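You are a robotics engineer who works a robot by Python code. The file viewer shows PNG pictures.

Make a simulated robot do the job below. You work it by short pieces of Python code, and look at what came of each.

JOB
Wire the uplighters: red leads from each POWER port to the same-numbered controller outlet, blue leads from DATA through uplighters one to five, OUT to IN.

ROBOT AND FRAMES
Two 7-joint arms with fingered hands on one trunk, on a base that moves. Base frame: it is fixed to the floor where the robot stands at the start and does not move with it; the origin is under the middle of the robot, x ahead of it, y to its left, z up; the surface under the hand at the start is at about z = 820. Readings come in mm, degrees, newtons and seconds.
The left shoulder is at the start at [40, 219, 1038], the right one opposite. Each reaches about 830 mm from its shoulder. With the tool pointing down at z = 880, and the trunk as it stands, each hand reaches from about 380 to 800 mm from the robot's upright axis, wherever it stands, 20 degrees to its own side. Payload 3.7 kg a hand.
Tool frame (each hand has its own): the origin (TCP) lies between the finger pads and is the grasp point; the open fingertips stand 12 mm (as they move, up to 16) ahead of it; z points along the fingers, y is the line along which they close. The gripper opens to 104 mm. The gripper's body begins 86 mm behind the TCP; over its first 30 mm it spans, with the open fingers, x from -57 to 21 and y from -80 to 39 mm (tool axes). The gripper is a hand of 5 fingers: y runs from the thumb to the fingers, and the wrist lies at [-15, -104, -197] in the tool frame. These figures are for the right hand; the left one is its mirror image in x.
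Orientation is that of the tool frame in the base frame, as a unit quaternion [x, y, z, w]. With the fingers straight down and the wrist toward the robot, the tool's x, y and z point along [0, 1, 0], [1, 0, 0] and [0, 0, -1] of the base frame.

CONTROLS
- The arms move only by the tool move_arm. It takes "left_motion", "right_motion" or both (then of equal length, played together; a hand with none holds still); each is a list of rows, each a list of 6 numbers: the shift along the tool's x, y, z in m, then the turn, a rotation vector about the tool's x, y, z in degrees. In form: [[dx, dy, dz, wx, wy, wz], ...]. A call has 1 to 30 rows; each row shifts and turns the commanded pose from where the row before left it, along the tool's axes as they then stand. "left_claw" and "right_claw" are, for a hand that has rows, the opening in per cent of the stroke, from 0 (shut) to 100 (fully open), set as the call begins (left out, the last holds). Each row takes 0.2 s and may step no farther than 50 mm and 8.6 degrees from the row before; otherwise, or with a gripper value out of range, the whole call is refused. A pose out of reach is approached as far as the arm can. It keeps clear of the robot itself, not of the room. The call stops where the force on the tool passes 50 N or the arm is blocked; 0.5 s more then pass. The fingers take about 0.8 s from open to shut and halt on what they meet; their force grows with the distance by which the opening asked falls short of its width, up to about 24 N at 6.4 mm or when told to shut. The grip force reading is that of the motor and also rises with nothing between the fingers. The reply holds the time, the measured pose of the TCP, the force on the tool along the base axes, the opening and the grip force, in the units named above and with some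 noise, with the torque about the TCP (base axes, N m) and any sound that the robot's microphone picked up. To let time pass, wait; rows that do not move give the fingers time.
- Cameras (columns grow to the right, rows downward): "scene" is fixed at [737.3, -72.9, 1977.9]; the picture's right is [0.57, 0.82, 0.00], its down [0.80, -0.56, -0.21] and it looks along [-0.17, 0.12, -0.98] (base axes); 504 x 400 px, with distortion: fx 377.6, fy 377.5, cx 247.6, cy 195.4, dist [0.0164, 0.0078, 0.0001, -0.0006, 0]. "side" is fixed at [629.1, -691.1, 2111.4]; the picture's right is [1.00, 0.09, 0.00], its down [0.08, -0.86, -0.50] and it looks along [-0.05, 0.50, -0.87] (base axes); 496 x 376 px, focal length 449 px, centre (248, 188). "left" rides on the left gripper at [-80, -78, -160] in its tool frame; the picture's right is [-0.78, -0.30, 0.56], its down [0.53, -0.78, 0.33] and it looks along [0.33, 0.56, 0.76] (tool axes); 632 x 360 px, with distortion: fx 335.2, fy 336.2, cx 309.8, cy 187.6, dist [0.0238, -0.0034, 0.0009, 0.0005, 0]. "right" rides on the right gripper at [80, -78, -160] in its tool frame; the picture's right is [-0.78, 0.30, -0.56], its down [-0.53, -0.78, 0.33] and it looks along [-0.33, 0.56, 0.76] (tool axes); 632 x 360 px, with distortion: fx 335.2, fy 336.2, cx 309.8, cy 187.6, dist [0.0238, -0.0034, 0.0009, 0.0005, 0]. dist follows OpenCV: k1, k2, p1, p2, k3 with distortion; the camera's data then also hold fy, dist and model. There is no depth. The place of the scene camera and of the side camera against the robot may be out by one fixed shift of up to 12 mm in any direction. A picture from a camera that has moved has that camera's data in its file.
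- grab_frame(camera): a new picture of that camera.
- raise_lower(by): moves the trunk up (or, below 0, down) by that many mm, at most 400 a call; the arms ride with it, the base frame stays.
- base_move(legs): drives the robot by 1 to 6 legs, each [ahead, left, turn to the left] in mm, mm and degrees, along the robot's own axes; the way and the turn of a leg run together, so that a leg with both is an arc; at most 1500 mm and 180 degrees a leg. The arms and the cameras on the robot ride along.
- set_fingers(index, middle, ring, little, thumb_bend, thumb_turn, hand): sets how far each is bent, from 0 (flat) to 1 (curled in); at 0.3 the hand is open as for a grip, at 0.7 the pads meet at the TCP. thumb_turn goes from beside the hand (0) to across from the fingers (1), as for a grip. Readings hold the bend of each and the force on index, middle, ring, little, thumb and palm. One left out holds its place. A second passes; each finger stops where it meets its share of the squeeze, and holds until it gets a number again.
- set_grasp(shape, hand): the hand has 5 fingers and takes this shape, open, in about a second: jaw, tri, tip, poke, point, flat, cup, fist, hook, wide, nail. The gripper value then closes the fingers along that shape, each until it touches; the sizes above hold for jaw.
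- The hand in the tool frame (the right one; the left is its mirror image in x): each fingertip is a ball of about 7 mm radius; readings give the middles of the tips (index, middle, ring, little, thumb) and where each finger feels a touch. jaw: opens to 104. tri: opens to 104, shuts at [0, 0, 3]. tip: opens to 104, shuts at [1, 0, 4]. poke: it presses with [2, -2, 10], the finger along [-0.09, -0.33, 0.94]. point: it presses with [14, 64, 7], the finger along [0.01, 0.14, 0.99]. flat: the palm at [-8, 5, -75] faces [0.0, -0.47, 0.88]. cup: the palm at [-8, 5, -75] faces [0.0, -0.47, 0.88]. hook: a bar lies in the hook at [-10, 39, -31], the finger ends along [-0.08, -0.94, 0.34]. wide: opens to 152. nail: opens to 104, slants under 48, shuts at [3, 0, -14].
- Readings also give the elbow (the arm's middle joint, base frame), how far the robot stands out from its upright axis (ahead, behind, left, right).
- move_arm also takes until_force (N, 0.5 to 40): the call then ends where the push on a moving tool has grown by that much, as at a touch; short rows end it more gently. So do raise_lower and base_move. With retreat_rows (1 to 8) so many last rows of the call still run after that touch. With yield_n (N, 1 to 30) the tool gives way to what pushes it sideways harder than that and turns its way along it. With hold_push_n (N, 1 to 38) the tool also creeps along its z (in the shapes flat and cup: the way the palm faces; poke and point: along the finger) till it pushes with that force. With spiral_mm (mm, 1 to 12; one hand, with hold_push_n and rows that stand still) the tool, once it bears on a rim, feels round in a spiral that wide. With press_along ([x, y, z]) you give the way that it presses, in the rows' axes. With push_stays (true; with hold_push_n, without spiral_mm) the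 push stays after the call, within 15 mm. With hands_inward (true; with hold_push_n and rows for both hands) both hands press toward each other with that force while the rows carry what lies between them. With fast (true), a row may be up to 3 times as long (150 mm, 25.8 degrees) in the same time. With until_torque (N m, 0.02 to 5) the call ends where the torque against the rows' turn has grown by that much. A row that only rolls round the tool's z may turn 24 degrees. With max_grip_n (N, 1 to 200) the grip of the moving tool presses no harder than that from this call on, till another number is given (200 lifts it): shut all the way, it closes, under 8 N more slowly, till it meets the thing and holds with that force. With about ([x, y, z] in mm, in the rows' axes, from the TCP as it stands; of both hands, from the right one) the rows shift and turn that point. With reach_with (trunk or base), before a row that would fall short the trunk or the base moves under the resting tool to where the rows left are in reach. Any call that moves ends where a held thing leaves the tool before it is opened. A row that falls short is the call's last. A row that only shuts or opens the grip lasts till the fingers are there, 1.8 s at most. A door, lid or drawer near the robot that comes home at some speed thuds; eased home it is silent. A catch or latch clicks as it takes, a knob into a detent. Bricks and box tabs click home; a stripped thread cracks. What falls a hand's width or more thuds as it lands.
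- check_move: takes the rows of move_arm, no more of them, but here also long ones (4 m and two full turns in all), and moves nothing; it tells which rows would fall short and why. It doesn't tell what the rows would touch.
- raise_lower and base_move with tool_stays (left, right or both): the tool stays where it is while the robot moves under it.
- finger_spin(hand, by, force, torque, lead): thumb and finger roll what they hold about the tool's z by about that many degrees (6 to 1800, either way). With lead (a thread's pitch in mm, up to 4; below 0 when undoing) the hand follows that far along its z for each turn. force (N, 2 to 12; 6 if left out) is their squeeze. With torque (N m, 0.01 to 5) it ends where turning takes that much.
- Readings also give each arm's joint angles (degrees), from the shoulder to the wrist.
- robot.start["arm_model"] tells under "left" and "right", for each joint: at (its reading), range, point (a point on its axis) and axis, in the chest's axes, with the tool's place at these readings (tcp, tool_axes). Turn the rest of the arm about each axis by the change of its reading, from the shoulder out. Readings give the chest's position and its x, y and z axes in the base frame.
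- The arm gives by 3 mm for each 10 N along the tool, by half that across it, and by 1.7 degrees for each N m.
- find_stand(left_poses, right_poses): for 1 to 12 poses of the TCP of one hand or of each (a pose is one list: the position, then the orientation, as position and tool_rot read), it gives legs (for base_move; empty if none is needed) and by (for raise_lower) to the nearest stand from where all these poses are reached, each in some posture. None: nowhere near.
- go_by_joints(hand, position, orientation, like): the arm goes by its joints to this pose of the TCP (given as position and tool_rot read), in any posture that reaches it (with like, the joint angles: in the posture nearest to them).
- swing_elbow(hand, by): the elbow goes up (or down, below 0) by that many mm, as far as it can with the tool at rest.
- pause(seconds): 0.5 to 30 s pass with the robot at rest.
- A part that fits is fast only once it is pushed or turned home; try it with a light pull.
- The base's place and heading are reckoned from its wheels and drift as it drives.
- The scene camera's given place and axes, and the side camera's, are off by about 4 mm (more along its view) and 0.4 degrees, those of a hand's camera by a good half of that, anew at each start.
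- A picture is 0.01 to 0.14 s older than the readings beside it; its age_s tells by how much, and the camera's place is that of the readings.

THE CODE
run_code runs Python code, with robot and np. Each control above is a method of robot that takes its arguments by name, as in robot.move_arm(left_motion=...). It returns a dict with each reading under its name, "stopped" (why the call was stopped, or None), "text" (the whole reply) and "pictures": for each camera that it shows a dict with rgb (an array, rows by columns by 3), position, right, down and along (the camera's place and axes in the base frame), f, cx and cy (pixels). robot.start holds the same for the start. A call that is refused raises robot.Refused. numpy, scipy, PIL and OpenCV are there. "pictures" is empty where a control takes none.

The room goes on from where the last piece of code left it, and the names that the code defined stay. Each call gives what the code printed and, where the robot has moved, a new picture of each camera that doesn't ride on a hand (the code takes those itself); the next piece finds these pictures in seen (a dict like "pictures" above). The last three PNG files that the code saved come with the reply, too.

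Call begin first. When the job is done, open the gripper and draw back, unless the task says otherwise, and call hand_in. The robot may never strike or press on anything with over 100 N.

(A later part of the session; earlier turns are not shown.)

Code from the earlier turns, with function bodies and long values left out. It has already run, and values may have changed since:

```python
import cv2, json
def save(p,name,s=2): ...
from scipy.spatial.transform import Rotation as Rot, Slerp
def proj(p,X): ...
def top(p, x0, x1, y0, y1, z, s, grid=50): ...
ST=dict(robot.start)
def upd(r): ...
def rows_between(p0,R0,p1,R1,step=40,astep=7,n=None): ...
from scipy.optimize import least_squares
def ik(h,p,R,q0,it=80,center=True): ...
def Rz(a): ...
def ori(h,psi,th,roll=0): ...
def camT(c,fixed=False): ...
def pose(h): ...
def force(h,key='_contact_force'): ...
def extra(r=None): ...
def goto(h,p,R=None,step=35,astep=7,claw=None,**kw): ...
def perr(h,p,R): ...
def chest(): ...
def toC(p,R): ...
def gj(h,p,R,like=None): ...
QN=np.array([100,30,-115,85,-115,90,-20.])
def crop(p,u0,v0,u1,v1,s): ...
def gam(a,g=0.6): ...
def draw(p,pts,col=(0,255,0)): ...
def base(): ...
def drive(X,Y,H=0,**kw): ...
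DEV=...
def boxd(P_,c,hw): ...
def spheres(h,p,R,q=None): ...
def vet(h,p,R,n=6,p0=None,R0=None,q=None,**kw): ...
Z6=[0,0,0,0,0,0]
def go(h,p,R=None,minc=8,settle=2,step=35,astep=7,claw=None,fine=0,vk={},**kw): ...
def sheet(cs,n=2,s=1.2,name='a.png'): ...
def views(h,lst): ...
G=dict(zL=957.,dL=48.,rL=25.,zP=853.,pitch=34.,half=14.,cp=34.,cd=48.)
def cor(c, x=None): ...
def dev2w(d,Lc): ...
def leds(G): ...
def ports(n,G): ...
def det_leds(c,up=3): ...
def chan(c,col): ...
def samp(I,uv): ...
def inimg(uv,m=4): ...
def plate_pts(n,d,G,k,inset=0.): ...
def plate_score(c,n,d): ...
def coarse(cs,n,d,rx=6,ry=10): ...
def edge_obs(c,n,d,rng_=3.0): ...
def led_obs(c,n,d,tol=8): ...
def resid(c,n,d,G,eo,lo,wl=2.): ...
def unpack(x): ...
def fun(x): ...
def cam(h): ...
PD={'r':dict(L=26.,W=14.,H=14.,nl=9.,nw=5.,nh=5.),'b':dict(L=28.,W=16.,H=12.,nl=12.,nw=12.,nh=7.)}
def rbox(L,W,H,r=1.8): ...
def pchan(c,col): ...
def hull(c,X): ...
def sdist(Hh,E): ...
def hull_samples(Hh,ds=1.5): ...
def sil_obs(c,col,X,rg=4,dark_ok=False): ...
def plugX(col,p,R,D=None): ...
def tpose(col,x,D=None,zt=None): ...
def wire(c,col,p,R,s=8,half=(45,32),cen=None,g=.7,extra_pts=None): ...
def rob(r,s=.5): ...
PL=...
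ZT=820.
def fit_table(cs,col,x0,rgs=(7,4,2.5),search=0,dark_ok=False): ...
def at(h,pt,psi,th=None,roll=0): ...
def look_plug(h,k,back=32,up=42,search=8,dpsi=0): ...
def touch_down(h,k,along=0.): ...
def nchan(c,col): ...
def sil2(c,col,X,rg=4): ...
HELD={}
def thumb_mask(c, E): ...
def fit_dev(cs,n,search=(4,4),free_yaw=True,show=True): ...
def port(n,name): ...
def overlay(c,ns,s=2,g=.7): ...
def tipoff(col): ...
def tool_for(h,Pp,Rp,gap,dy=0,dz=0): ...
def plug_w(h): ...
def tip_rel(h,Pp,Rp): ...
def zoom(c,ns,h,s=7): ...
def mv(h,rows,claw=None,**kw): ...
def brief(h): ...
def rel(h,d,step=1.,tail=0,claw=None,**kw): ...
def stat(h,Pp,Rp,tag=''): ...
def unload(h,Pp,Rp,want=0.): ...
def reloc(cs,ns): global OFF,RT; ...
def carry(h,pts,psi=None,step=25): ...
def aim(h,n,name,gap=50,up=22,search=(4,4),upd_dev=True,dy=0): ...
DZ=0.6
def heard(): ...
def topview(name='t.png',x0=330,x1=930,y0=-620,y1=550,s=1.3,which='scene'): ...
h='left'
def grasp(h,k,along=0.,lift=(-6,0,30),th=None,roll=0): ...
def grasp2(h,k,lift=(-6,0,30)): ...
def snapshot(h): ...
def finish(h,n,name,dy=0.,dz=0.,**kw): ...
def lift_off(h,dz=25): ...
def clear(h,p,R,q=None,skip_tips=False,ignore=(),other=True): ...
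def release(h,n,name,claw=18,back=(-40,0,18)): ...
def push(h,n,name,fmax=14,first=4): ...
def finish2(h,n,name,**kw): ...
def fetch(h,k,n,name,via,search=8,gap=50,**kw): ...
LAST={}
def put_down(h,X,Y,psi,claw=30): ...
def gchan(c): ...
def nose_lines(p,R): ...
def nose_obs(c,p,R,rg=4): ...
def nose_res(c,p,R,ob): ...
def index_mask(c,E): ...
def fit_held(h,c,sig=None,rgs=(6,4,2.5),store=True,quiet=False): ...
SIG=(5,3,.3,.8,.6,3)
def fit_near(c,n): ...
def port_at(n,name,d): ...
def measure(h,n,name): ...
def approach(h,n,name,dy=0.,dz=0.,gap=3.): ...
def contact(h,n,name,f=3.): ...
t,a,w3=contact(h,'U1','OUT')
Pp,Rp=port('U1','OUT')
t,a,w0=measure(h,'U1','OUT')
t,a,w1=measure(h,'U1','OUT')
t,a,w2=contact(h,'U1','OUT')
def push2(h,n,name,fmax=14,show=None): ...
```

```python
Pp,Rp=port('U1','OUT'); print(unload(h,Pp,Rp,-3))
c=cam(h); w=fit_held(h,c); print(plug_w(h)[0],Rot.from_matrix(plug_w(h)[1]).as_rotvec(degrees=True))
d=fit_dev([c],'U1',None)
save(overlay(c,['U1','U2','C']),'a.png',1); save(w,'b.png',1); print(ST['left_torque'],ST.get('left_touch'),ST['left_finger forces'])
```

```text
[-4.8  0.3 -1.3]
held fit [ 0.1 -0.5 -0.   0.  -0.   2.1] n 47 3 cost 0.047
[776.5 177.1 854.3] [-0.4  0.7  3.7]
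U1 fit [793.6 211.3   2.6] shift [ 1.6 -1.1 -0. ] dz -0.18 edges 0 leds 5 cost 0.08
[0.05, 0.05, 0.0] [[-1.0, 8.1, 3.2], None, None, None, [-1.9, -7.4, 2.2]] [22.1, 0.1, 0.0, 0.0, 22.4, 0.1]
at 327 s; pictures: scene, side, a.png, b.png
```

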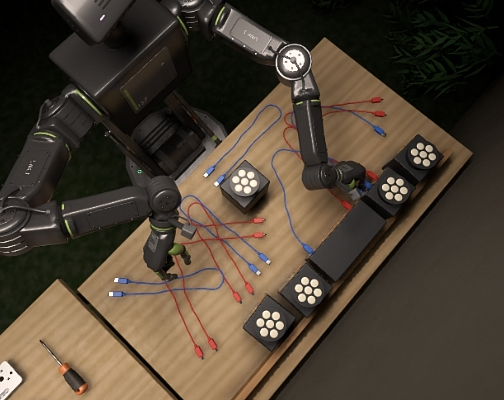

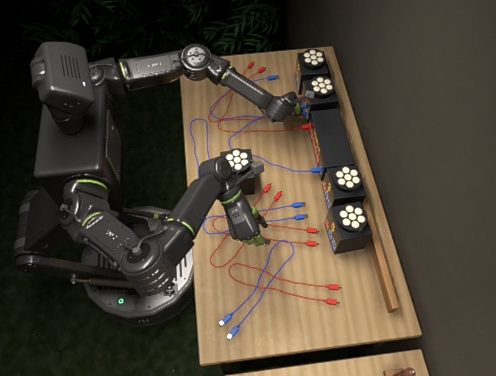

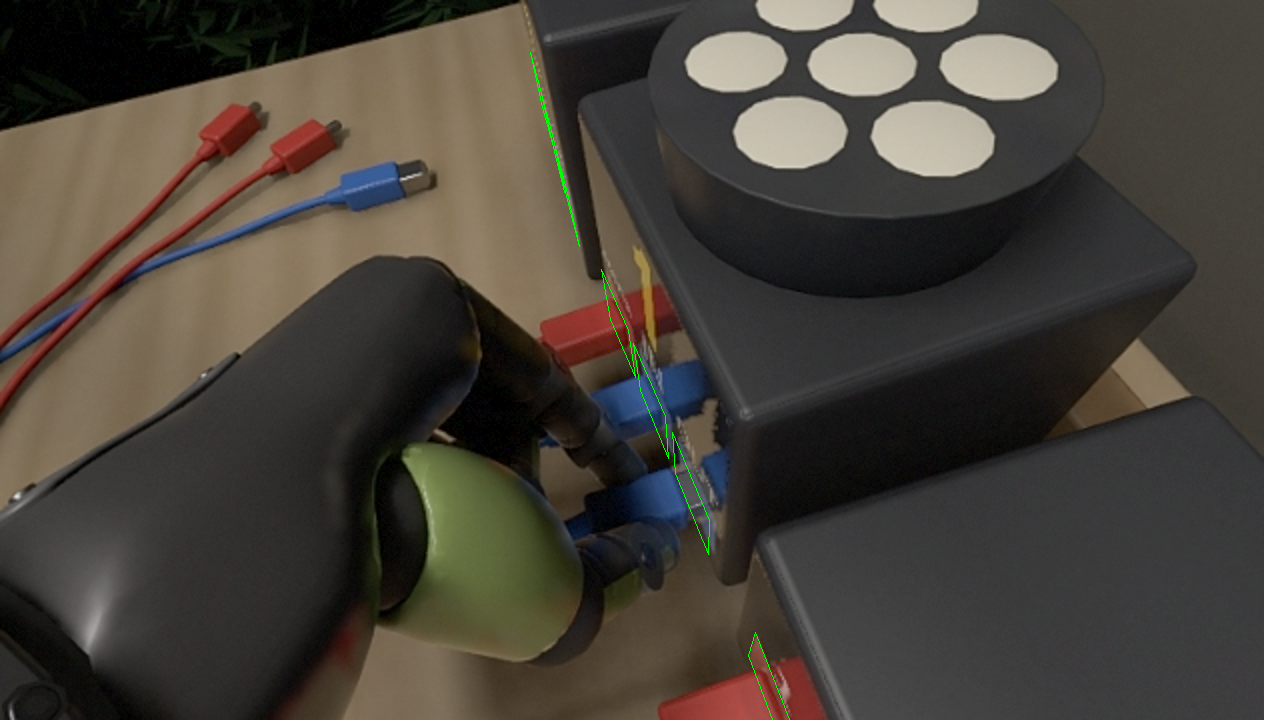

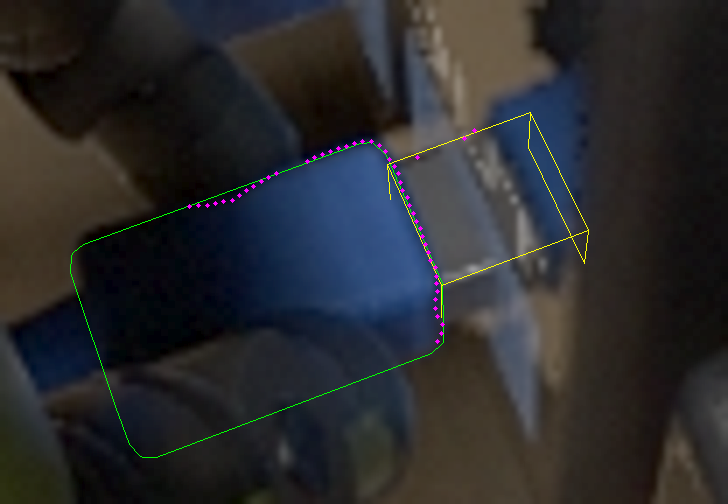

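```python
DEV['U1']=d
finish2(h,'U1','OUT',fmax=19)
```

```text
tip [8.9 1.3 1.6] F [-8.9  0.9 -1.1] skew -0.7 ff 22.2
    tip [10.8  2.6  1.2] F [-14.4   0.7  -0.4] skew -0.7 ff 22.8
  >>  ['heard: snap']
    tip [13.3  1.6  0.4] F [-12.8   0.4  -0.8] skew -0.7 ff 22.4
RESULT snap
l t 335.4 p [778.5 178.5 860.7] F [-0.2  0.7  0.6] w 19.0 ff [0.3, 0.1, 0.1, 0.1, 0.1, 0.0] q [  89   13 -105   53 -127   85  -33]
U1 fit [792.7 212.4   2.5] shift [-0.9  1.1 -0.1] dz -0.04 edges 33 leds 7 cost 0.04
at 338 s; pictures: scene, side, a.png
```

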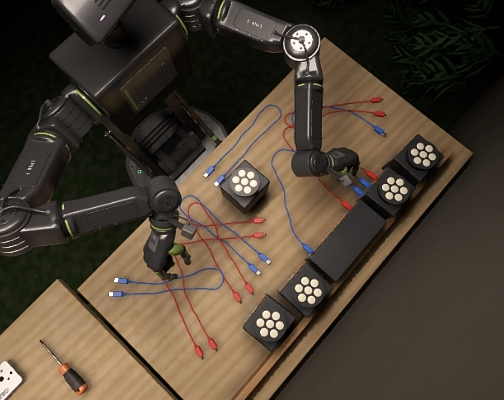

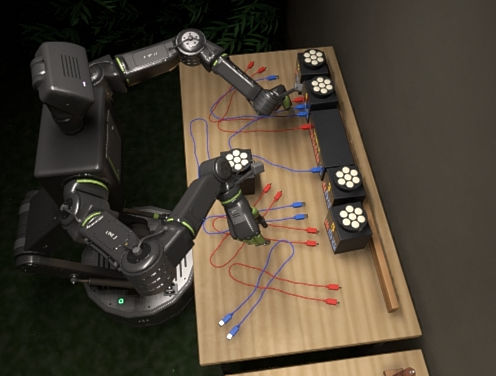

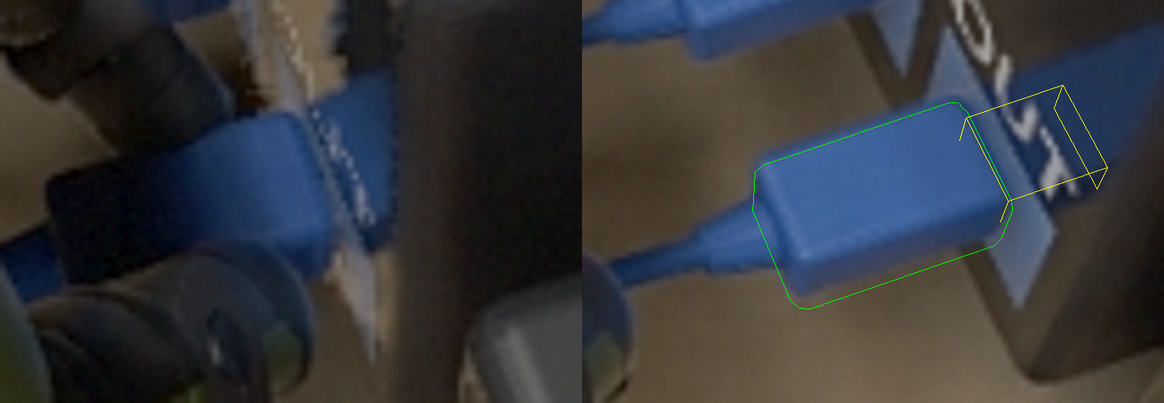

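```python
DZ=1.5
def push2(h,n,name,fmax=21):
    Pp,Rp=port(n,name); snap=False; F=np.zeros(3); log=[]
    for i in range(18):
        adm=np.where(np.abs(F[1:])>1.3,np.clip(F[1:]*.25,-.8,.8),0)
        r=rel(h,Rp@[2.5,*adm],step=.9,until_force=9,tail=1); snap|=bool(heard()); F=Rp.T@force(h)
        ft=np.array(ST[h+'_fingertips']); skew=ft[0,0]-ft[4,0]
        t=tip_rel(h,Pp,Rp)[0]; log.append(f'{t[0]:.1f}:{F}{"S" if heard() else ""}')
        if -F[0]>fmax or (snap and -F[0]>8.5): break
        if abs(skew)>5 and not snap: print(' '.join(log),skew); return 'skew'
    print(' '.join(log),'tip',t,'skew',round(skew,1))
    return 'snap' if snap else 'nosnap'
def ready(h,k,n,name,via,search=8,gap=50,name_png='b.png',**kw):
    c,w=look_plug(h,k,search=search); LAST['w']=w; c,w0=grasp(h,k,**kw)
    carry(h,via)
    return ready2(h,n,name,gap,[cv2.resize(w,(728,504))],name_png)
def ready2(h,n,name,gap=50,ims=None,name_png='b.png'):
    ims=ims or []
    c,w1=aim(h,n,name,gap=gap); ims.append(cv2.resize(overlay(c,[n]),(728,504))); sheet(ims,2,.7,name_png)
    ims.append(approach(h,n,name)); t,a,w3=contact(h,n,name,2.6); ims.append(w3); sheet(ims,2,.7,name_png)
lift_off(h); go(h,[670,380,900],settle=0)
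ready(h,'BA1','U2','IN',[(700,360,880)])
```

```text
BA1 fit [701.6 388.3   1.3] n 68 cost 0.4 shift [ 2.6  0.9 -8.9]
  >> stopped in row 7 (force) 
touch: pinch [0.8 2.7 9.7] [None, None, None, None, [6.2, -24.0, 11.2]]
l t 350.7 p [693.4 390.2 864.3] F [-0.8 -0.1  0.3] w 12.4 ff [9.8, 0.1, 0.0, 0.0, 9.6, 0.0] q [  93   51 -107   83 -134   79  -36]
[[-1.0, 8.4, 4.1], None, None, None, [-0.8, -7.4, 2.5]]
held fit [-0.1  0.4  0.   0.2 -0.1  2.8] n 59 16 cost 0.043
held fit [-0.5 -0.6  0.   0.2 -0.1  2.5] n 58 16 cost 0.058
U2 fit [790.5 350.3  -2.9] shift [0.5 0.7 0.3] dz 0.59 edges 59 leds 5 cost 0.1
  seen: tip [-9.5 -1.1  1.4] ang [ 0.5 -0.1 -5.4] dev shift [-0.3  0.3] 41
  seen: tip [-5.   1.3  2. ] ang [ 0.5 -0.   0.4] dev shift [-1.9  0.4] 36
  seen: tip [-2.8  1.7  2.1] ang [ 0.5 -0.   2.8] dev shift [0. 0.] 37
  seen: tip [-2.3  1.9  1.5] ang [ 0.3 -0.   6.9] dev shift [-1.2 -0.7] 33
  >> stopped in row 10 (force) 
first tip [ 2.3  1.  -0.5] F [-2.4  2.5  0.1] ff [15.2, 0.0, 0.0, 0.1, 13.8, 0.0] w 11.4
  seen: tip [ 3.9  2.8 -0.7] ang [-0.2  0.2  4.2] dev shift [-1.7 -0.6] 14
at 361 s; pictures: scene, side, b.png
```

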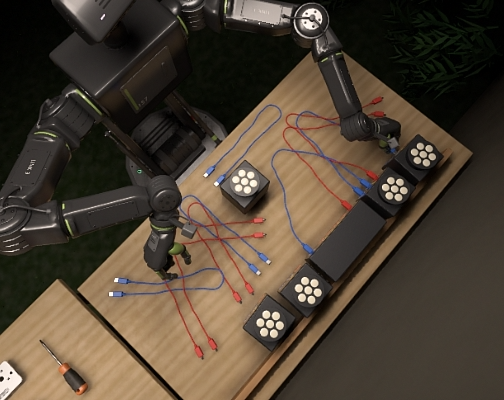

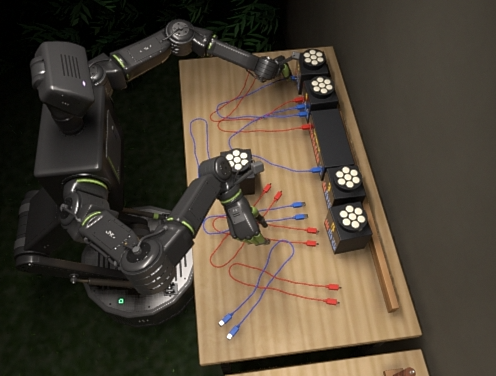

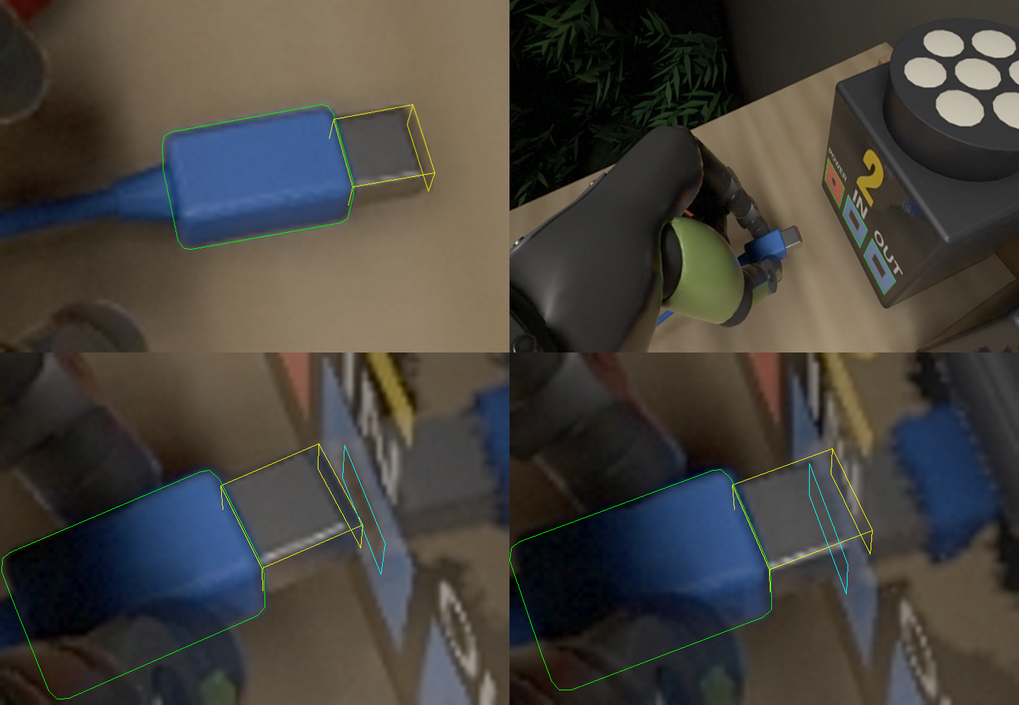

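```python
Pp,Rp=port('U2','IN'); rel(h,Rp@[0,1.5,.5],tail=2); stat(h,Pp,Rp)
finish2(h,'U2','IN')
```

```text
tip [ 2.7  2.8 -0.3] F [-1.3 -0.5 -0.2] ff [9.6, 0.0, 0.1, 0.0, 9.6, 0.0] w 11.3
  >>  ['heard: snap']
4.6:[-1.4 -1.6  0.6] 6.5:[-3.3 -1.3  1.1] 7.2:[-7.1 -0.6  1. ] 8.4:[-9.  -0.6  0.7] 12.5:[-8.4 -1.1  0.6]S 13.6:[-10.2  -2.4   0.7] tip [13.6  3.2  0.4] skew -0.7
RESULT snap
l t 374.3 p [775.4 349.  859.4] F [-1.4  0.2 -0.4] w 19.1 ff [0.1, 0.0, 0.1, 0.0, 0.1, 0.0] q [  89   34 -104   58 -130   73  -45]
U2 fit [790.2 349.8  -3.1] shift [-0.4 -0.5 -0.1] dz 0.37 edges 50 leds 7 cost 0.06
at 377 s; pictures: scene, side, a.png
```

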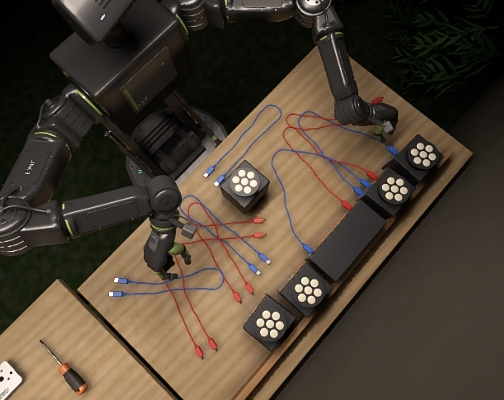

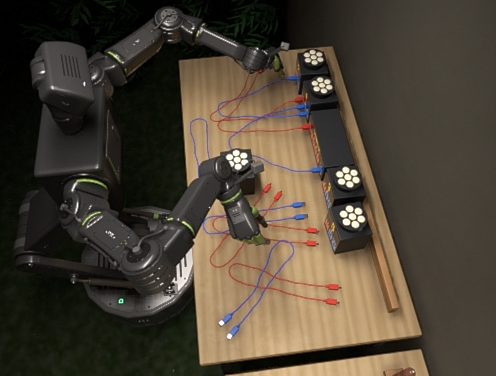

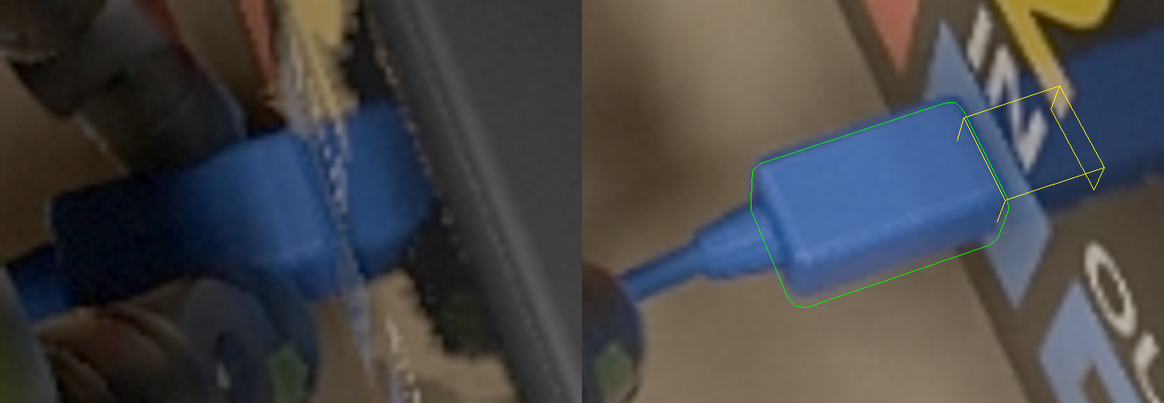

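```python
def approach(h,n,name,dy=0.,dz=0.,gap=5.):
    Pp,Rp=port(n,name)
    go(h,*tool_for(h,Pp,Rp,gap+16,dy,dz+DZ+8),minc=2,step=15,settle=0)
    go(h,*tool_for(h,Pp,Rp,gap+7,dy,dz+DZ),minc=2,step=5,settle=3,until_force=5)
    for i in range(4):
        t,a,im=measure(h,n,name)
        ey,ez=t[1]-dy,t[2]-dz-DZ
        if i>0 and abs(ey)<.7 and abs(ez)<.9 and abs(a[2])<3: break
        if i==3: break
        dx=-t[0]-gap-(1.5 if i==0 else 0); dx=dx if abs(dx)>1 else 0
        p,R=pose(h); pp,PR=plug_w(h); tipw=pp+PR@[tipoff(HELD[h]['col']),0,0]
        dR=Rz(-a[2]*0.6) if abs(a[2])>1.5 else np.eye(3)
        g=.9 if i==0 else .6
        p1=tipw+Rp@[dx,-ey*g,-ez*.6]+dR@(p-tipw)
        mv(h,rows_between(p,R,p1,dR@R,step=2.5)+[Z6]*2)
    return im
lift_off(h); go(h,[620,370,930],ori(h,15,60),settle=3); c=cam(h)
save(gam(top(c,560,800,330,520,833,3.5,20),.7),'a.png',1)
```

```text
at 379 s; pictures: scene, side, a.png
```

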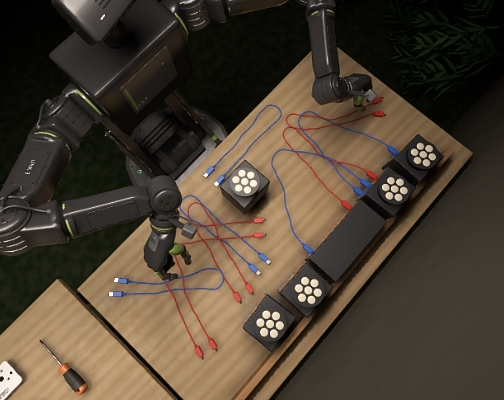

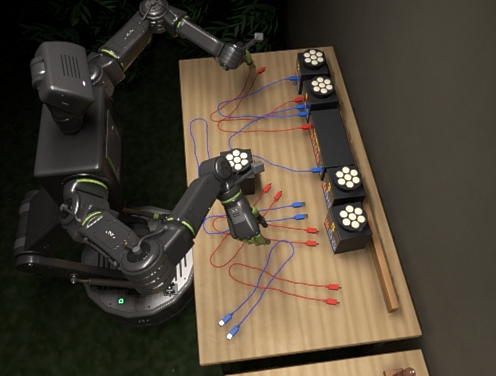

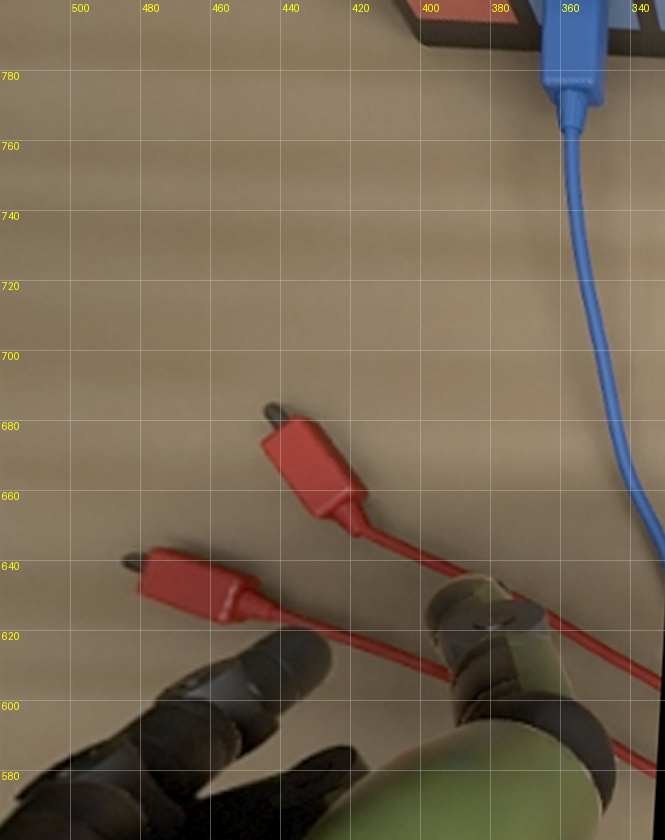

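```python
PL['RA1'][1:]=[666,431,38]; PL['RA2'][1:]=[633,465,75]
ready(h,'RA1','C','2',[(670,400,890,15),(690,250,905),(705,110,900)]); topview()
```

```text
RA1 fit [667.6 431.9  36.4] n 77 cost 0.05 shift [ 1.6  0.9 -1.6]
  >> stopped in row 9 (force) 
touch: pinch [-1.3  1.3  9.7] [None, None, None, None, [5.1, -23.1, 11.8]]
l t 388.9 p [659.3 428.5 861.9] F [-0.2  0.9  0.6] w 11.0 ff [9.5, 0.1, 0.0, 0.0, 9.4, 0.1] q [  89   42 -103   68 -126  100  -18]
[[-2.3, 7.4, 4.5], None, None, None, [-1.7, -8.4, 2.5]]
held fit [ 0.9  1.4  0.  -0.   0.  -0.4] n 57 0 cost 0.015
held fit [ 1.2  1.3  0.  -0.  -0.   1.3] n 64 0 cost 0.015
C fit [796.6  31.7   0.3] shift [1.6 0.2 0.3] dz -0.1 edges 67 leds 0 cost 0.07
  seen: tip [-12.4   0.1   3.3] ang [-0.1 -0.   0.8] dev shift [-1.3 -1.1] 60
  seen: tip [-5.8 -0.5  1.2] ang [-0.1 -0.  -0.5] dev shift [-0.8 -0.5] 58
  >> stopped in row 11 (force) 
first tip [ 1.7 -0.9  1.2] F [-0.4  0.8 -0.9] ff [16.7, 0.0, 0.1, 0.1, 16.0, 0.1] w 11.0
  seen: tip [-0.5 -0.1  1.2] ang [-0.   0.1  0. ] dev shift [0. 0.] 0
at 401 s; pictures: scene, side, b.png, t.png
```

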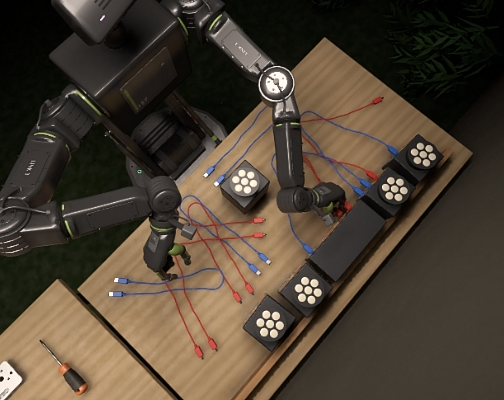

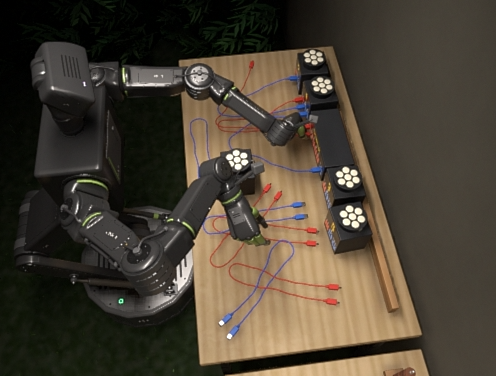

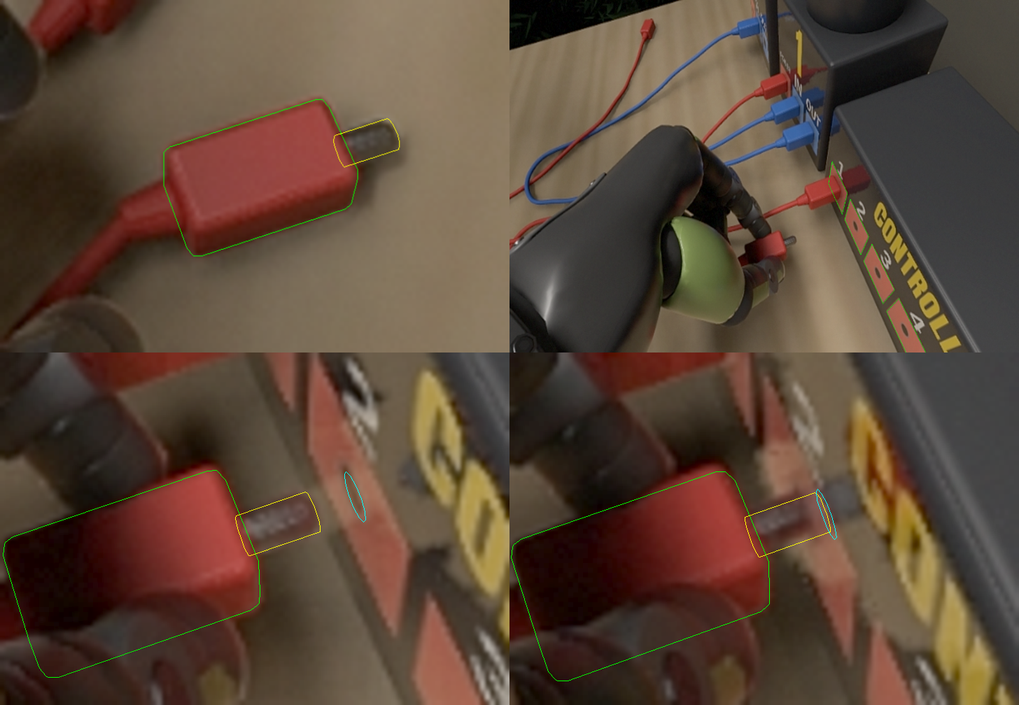

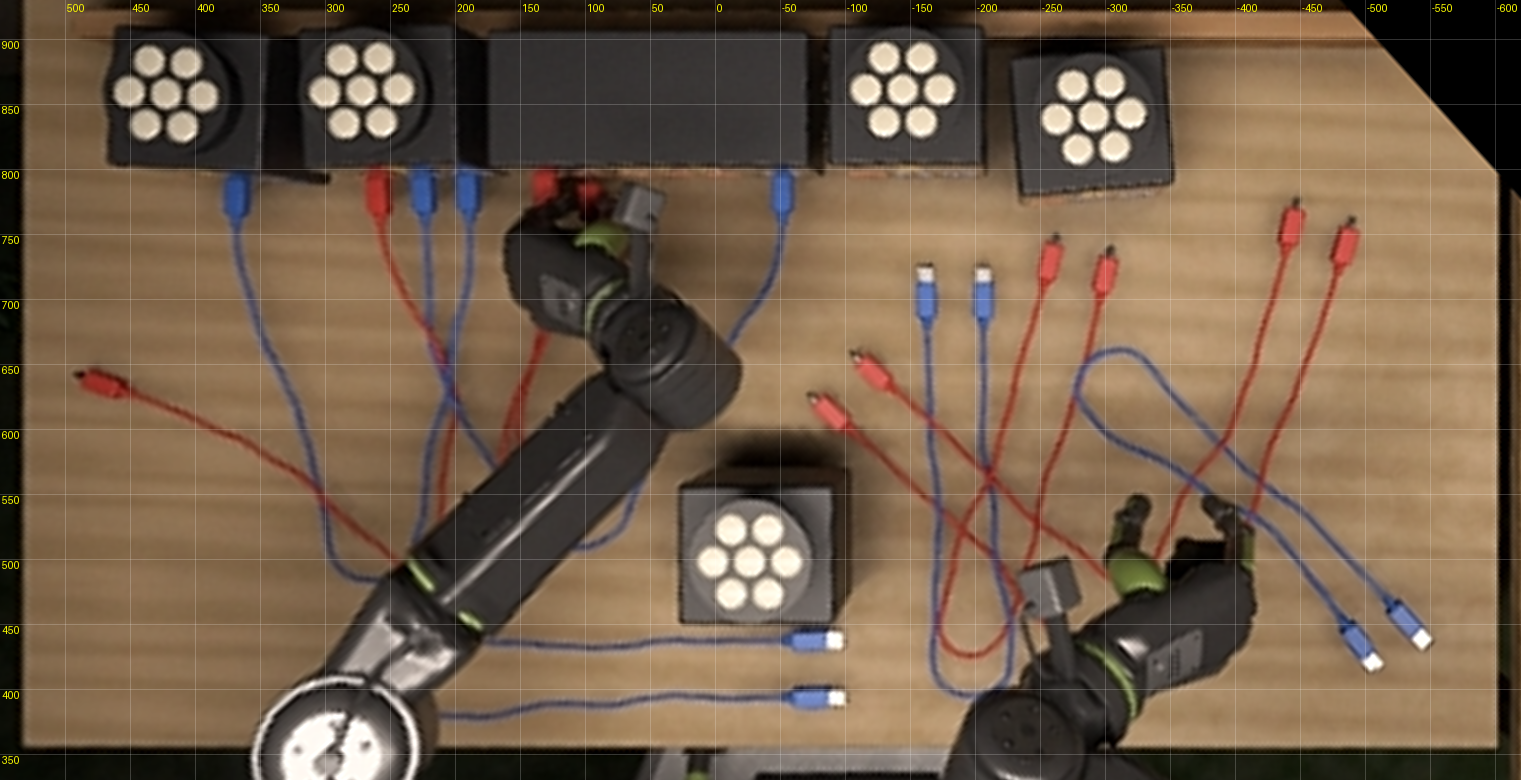

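```python
res=finish2(h,'C','2')
def feas(h,pt,psi,th=60,bx=None,by=None,bh=0,cz=None,q0=QN):
    c,C=chest(); c=c.copy(); Cm=C
    if bx is not None: c[:2]=[bx+2,by]; Cm=Rz(bh)
    if cz: c[2]=cz
    p,R=at(h,pt,psi,th); q,e,ea,mg=ik(h,Cm.T@(p-c),Cm.T@R,q0,60)
    return (round(mg) if e<1 and ea<.5 else None),np.round(q).astype(int)
for by in(-40,60,160,260):
    print(by,feas('left',[633,465,829],75,60,76,by),feas('left',[625,434,862],75,60,76,by)[0],feas('left',[776,384,855],-3,60,76,by)[0])
```

```text
>>  ['heard: snap']
0.7:[-0.1 -1.1 -0.4] 3.0:[-4.1  0.1  1.1] 3.4:[-4.8 -0.3  1.2] 4.2:[-9.8  0.1  1.7] 5.1:[-12.1   0.7   1.4] 9.9:[-12.4   0.4   1.4]S tip [9.9 1.4 2.1] skew -1.4
RESULT snap
l t 415.5 p [781.3  86.9 860.2] F [-0.2 -0.6  0.1] w 19.1 ff [0.0, 0.0, 0.0, 0.1, 0.0, 0.0] q [  85   -1  -97   40 -134   88  -36]
C fit [796.7  32.4   0.3] shift [ 0.1  0.7 -0. ] dz -0.02 edges 55 leds 0 cost 0.04
-40 (None, array([  80,   15, -106,    2, -113,  102,  -19])) 5 35
60 (4, array([  86,   18, -114,   30,  -98,  111,    4])) 2 37
160 (1, array([  86,    8, -116,   30,  -91,  114,   13])) None 35
260 (None, array([  80,  -13, -106,    2, -103,  115,    6])) None 24
at 418 s; pictures: scene, side, a.png
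```

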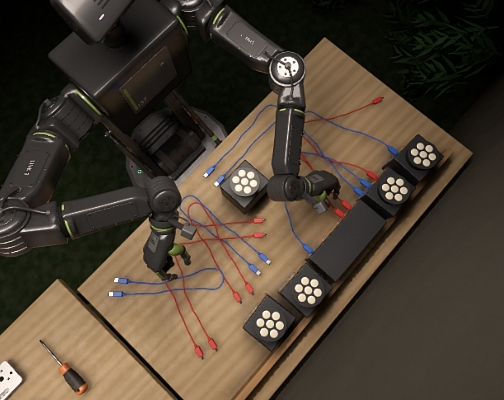

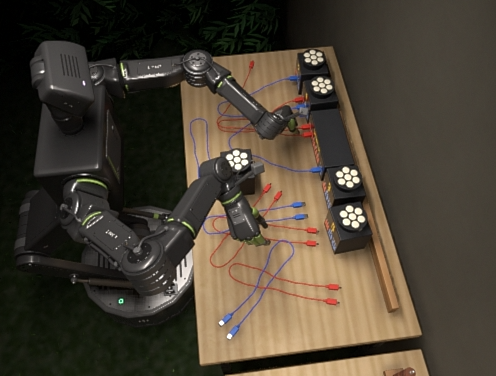

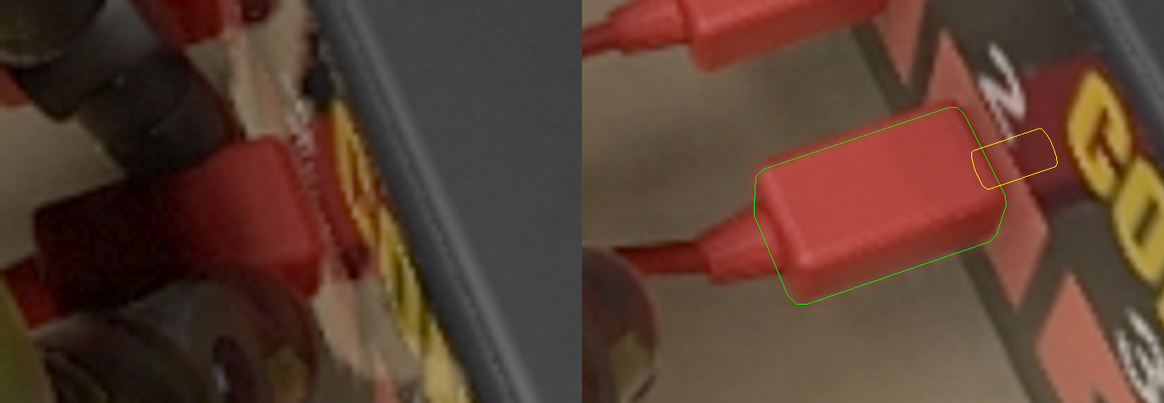

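```python
out=[]
for bh in(0,12):
 for by in(20,70,120):
  for th in(50,60):
   for cz in(1095,1160):
    a=feas('left',[633,465,829],75,th,78,by,bh,cz)[0]; b=feas('left',[631,459,860],75,th,78,by,bh,cz)[0]; d=feas('left',[778,384,855],-3,th,78,by,bh,cz)[0]
    out.append((min(-1 if v is None else v for v in(a,b,d)),bh,by,th,cz,a,b,d))
for o in sorted(out,key=lambda o:-o[0])[:8]: print(o)
```

```text
(6, 0, 20, 50, 1160, 6, 8, 23)
(6, 0, 70, 60, 1160, 9, 6, 34)
(5, 0, 70, 50, 1160, 9, 5, 25)
(4, 0, 120, 60, 1160, 6, 4, 35)
(3, 0, 20, 50, 1095, 6, 3, 26)
(3, 0, 20, 60, 1095, 6, 3, 36)
(3, 0, 120, 50, 1160, 6, 3, 27)
(2, 0, 70, 60, 1095, 4, 2, 37)
at 418 s; pictures: none, as the robot has not moved
```

```python
lift_off(h); go(h,[660,260,940],ori(h,0,55),settle=0)
r=upd(robot.raise_lower(by=1160-ST['chest position'][2])); drive(78,70)
go(h,[700,330,935],ori(h,0,50),settle=3); c=cam(h); reloc([c],['U2'])
go(h,[625,430,900],ori(h,45,60),settle=0)
def look_plug(h,k,back=32,up=42,search=8,dpsi=0,th=None):
    col,X,Y,a=PL[k]; fw=Rz(a+dpsi)@[1,0,0]; lat=(Rz(a+dpsi)@[0,1,0])*(1 if h=='right' else -1)
    go(h,*at(h,np.array([X,Y,ZT+up])-back*fw+8*lat,a+dpsi,th),settle=3,claw=27)
    c=cam(h); x,n,cost=fit_table([c],col,[X,Y,a],search=search); print(k,'fit',x,'n',n,'cost',cost,'shift',x-[X,Y,a]); PL[k][1:]=list(x)
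    return c,wire(c,col,*tpose(col,x),6,(60,40))
c,w=look_plug(h,'RA2',dpsi=-20); save(w,'a.png',1); brief(h)
```

```text
drive [80.4 68.4 -0.4] None []
reloc [0.6 1.3 0.1] [('U2', 55, 7)] 0.04
RA2 fit [634.2 465.9  70.3] n 46 cost 0.03 shift [ 1.2  0.9 -4.7]
l t 428.5 p [619.3 433.9 864.8] F [-0.1 -0.1  0.2] w 28.1 ff [0.1, 0.0, 0.0, 0.0, 0.0, 0.1] q [  88   29 -115   65 -104  106   12]
at 429 s; pictures: scene, side, a.png
```

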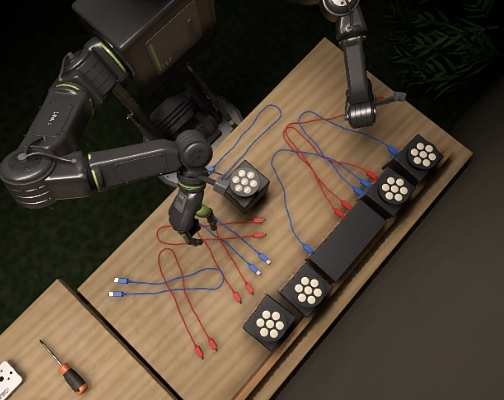

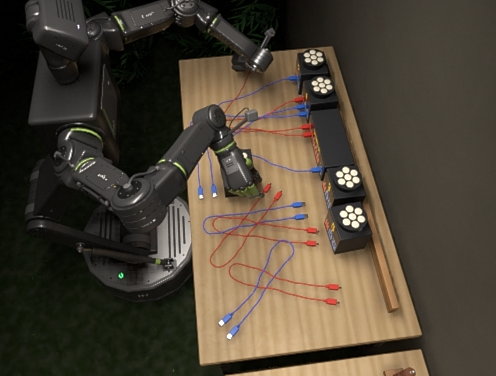

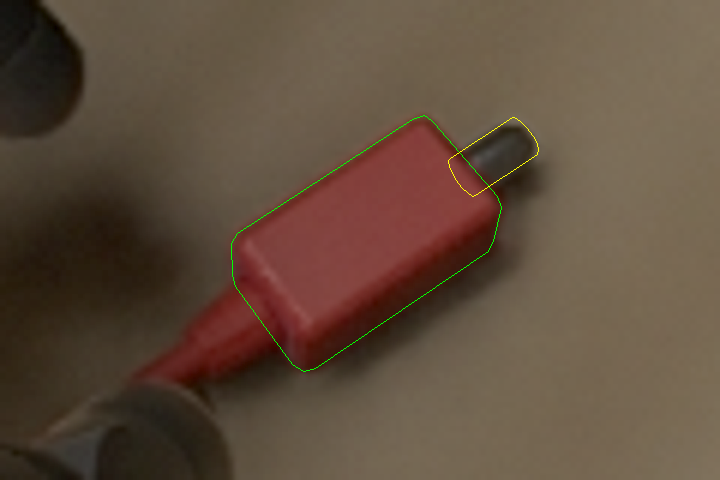

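```python
def fit6(cs,col,x3,rgs=(5,3,2.5)):
    x=np.r_[x3[0],x3[1],ZT+PD[col]['H']/2,0,0,x3[2]]
    Pf=lambda x:(x[:3],Rot.from_euler('ZYX',[x[5],x[4],x[3]],degrees=True).as_matrix())
    for rg in rgs:
        ob=[(c,sil_obs(c,col,plugX(col,*Pf(x)),rg)) for c in cs]
        def f(y):
            x=y[:6]; r=[rob(sdist(hull(c,plugX(col,*Pf(x))),E+y[6+2*i:8+2*i]),.6) for i,(c,E) in enumerate(ob) if len(E)]
            return np.r_[np.concatenate(r),y[6:]/.25,x[3:5]/8]
        y=least_squares(f,np.r_[x,np.zeros(2*len(cs))],max_nfev=25).x; x=y[:6]
    print('x,y,z,roll,pitch(down+),yaw',x,[len(o[1]) for o in ob]); return Pf(x)
cs=[c]
go(h,[660,370,880],ori(h,20,50),settle=3); cs.append(cam(h))
go(h,[640,400,880],ori(h,10,65),settle=3); cs.append(cam(h))
p6,R6=fit6(cs,'r',PL['RA2'][1:])
sheet([wire(c_,'r',p6,R6,8,(40,30)) for c_ in cs],3,.8)
```

```text
x,y,z,roll,pitch(down+),yaw [633.  467.2 825.   16.8  -6.2  68.7] [43, 31, 22]
at 432 s; pictures: scene, side, a.png
```

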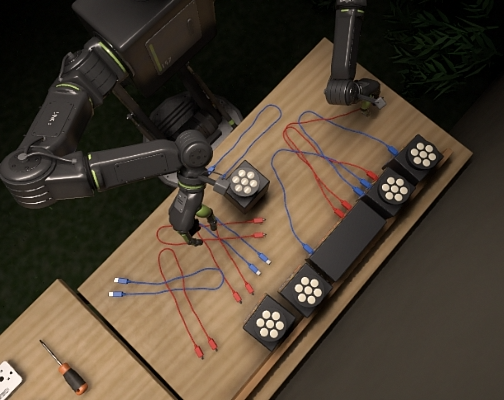

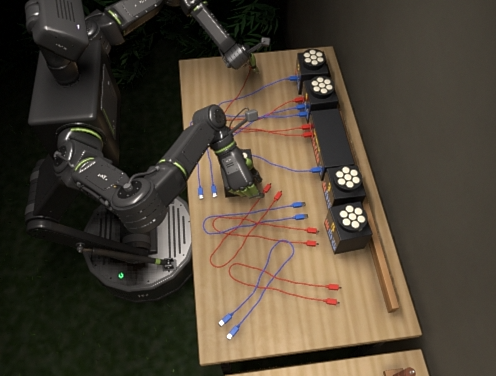

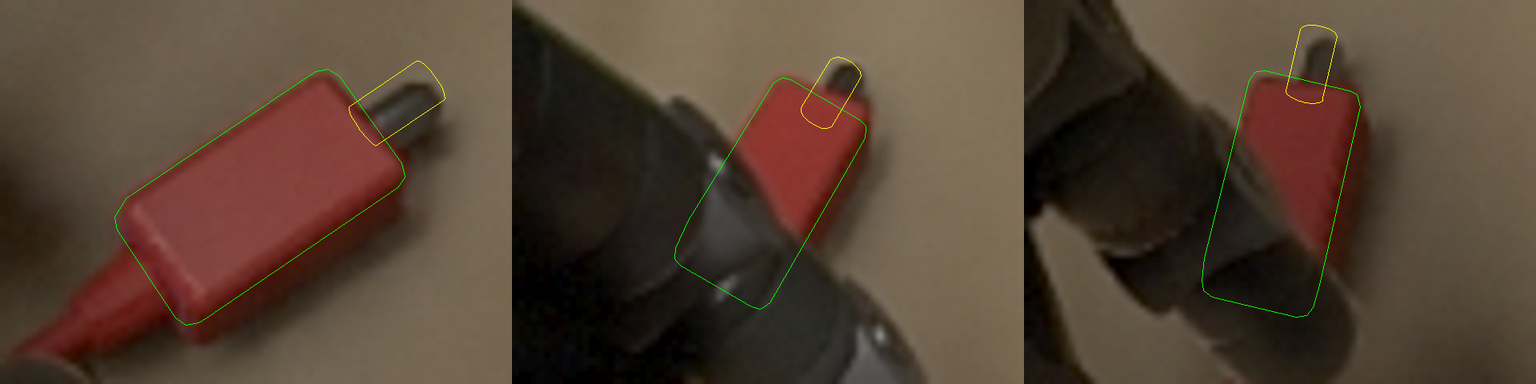

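```python
PL['RA2'][1:]=[634.8,465.5,70.5]
go(h,*at(h,[630,455,ZT+45],65),settle=0)
c,w0=grasp(h,'RA2',lift=(-12,0,28))
carry(h,[(640,430,885,40),(680,395,890,5)])
ready2(h,'U2','POWER',ims=[w0])
```

```text
>> stopped in row 7 (force) 
touch: pinch [-0.4  1.8  9.9] [[5.1, 23.1, 10.6], None, None, None, [5.7, -22.6, 11.1]]
l t 441.6 p [628.9 454.2 860.7] F [ 0.2 -0.1  0.2] w 10.6 ff [10.4, 0.1, 0.0, 0.0, 10.5, 0.0] q [  84   21 -115   41  -98  108   10]
[[-1.4, 7.7, 4.0], None, None, None, [-1.4, -8.3, 3.2]]
held fit [ 0.2  0.1 -0.  -0.   0.  -1.8] n 70 0 cost 0.018
held fit [ 0.1 -0.2  0.   0.  -0.   1.2] n 58 0 cost 0.02
U2 fit [788.9 349.   -3.1] shift [-1.2 -0.8 -0.1] dz -0.18 edges 45 leds 1 cost 0.14
  seen: tip [-13.2  -0.2   0.8] ang [-0.  -0.1  0.2] dev shift [0.3 0.7] 39
  seen: tip [-6.5  0.3  0.7] ang [-0.  -0.1  0.3] dev shift [0.9 0.4] 33
  >> stopped in row 12 (force) 
first tip [1.7 3.6 0.4] F [-2.2  0.4 -0.7] ff [15.6, 0.0, 0.0, 0.2, 14.4, 0.0] w 10.5
  seen: tip [3.3 3.9 0.4] ang [-0.1 -0.  -1.2] dev shift [0. 0.] 0
at 453 s; pictures: scene, side, b.png
```

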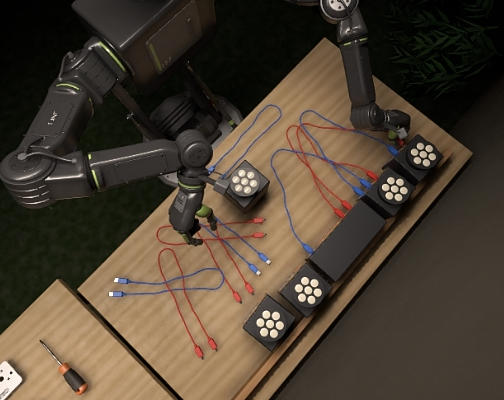

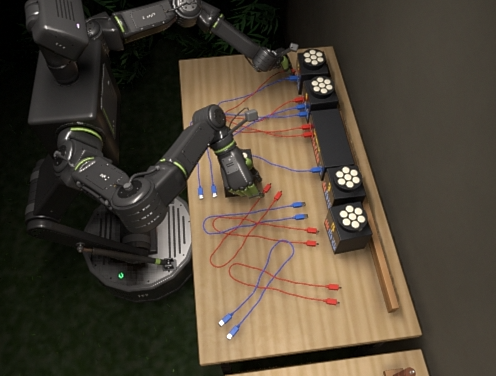

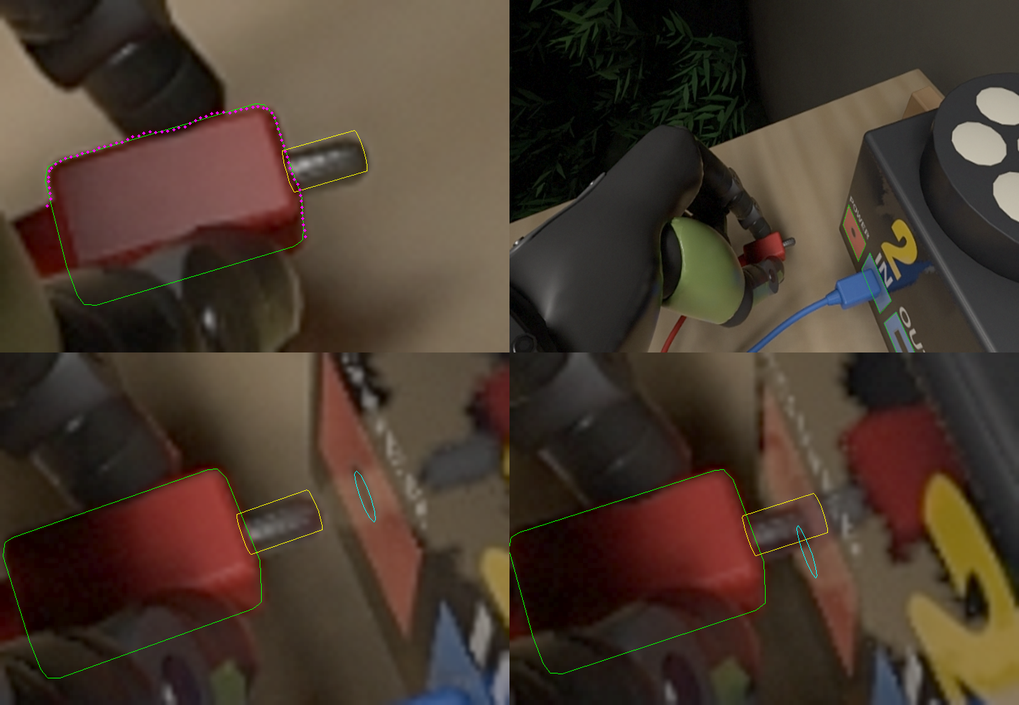

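```python
res=finish2(h,'U2','POWER')
if res=='snap':
    lift_off(h); go(h,[640,380,1000],ori(h,0,55),settle=0)
    go('right',[520,-330,1080],ori('right',0,55),settle=0)
    topview()
```

```text
>>  ['heard: snap']
5.3:[-2.2 -0.4 -0.5] 7.0:[-6.2 -0.5 -0.2] 7.5:[-7.5  1.  -0.5] 8.8:[-10.    0.1   1.1] 10.7:[-14.8   0.5   1.5] 12.2:[-15.2   0.1  -0.2] 16.0:[-15.4  -0.7  -0.2]S tip [16.   2.3  1.7] skew -0.3
RESULT snap
l t 466.4 p [780.7 384.8 861.9] F [-0.   0.7 -0.4] w 18.7 ff [0.1, 0.0, 0.1, 0.0, 0.3, 0.1] q [  89   24 -120   56 -124   66  -32]
U2 fit [791.2 348.3  -3. ] shift [ 2.3 -0.7  0.1] dz -0.59 edges 30 leds 4 cost 0.31
at 473 s; pictures: scene, side, a.png, t.png
```

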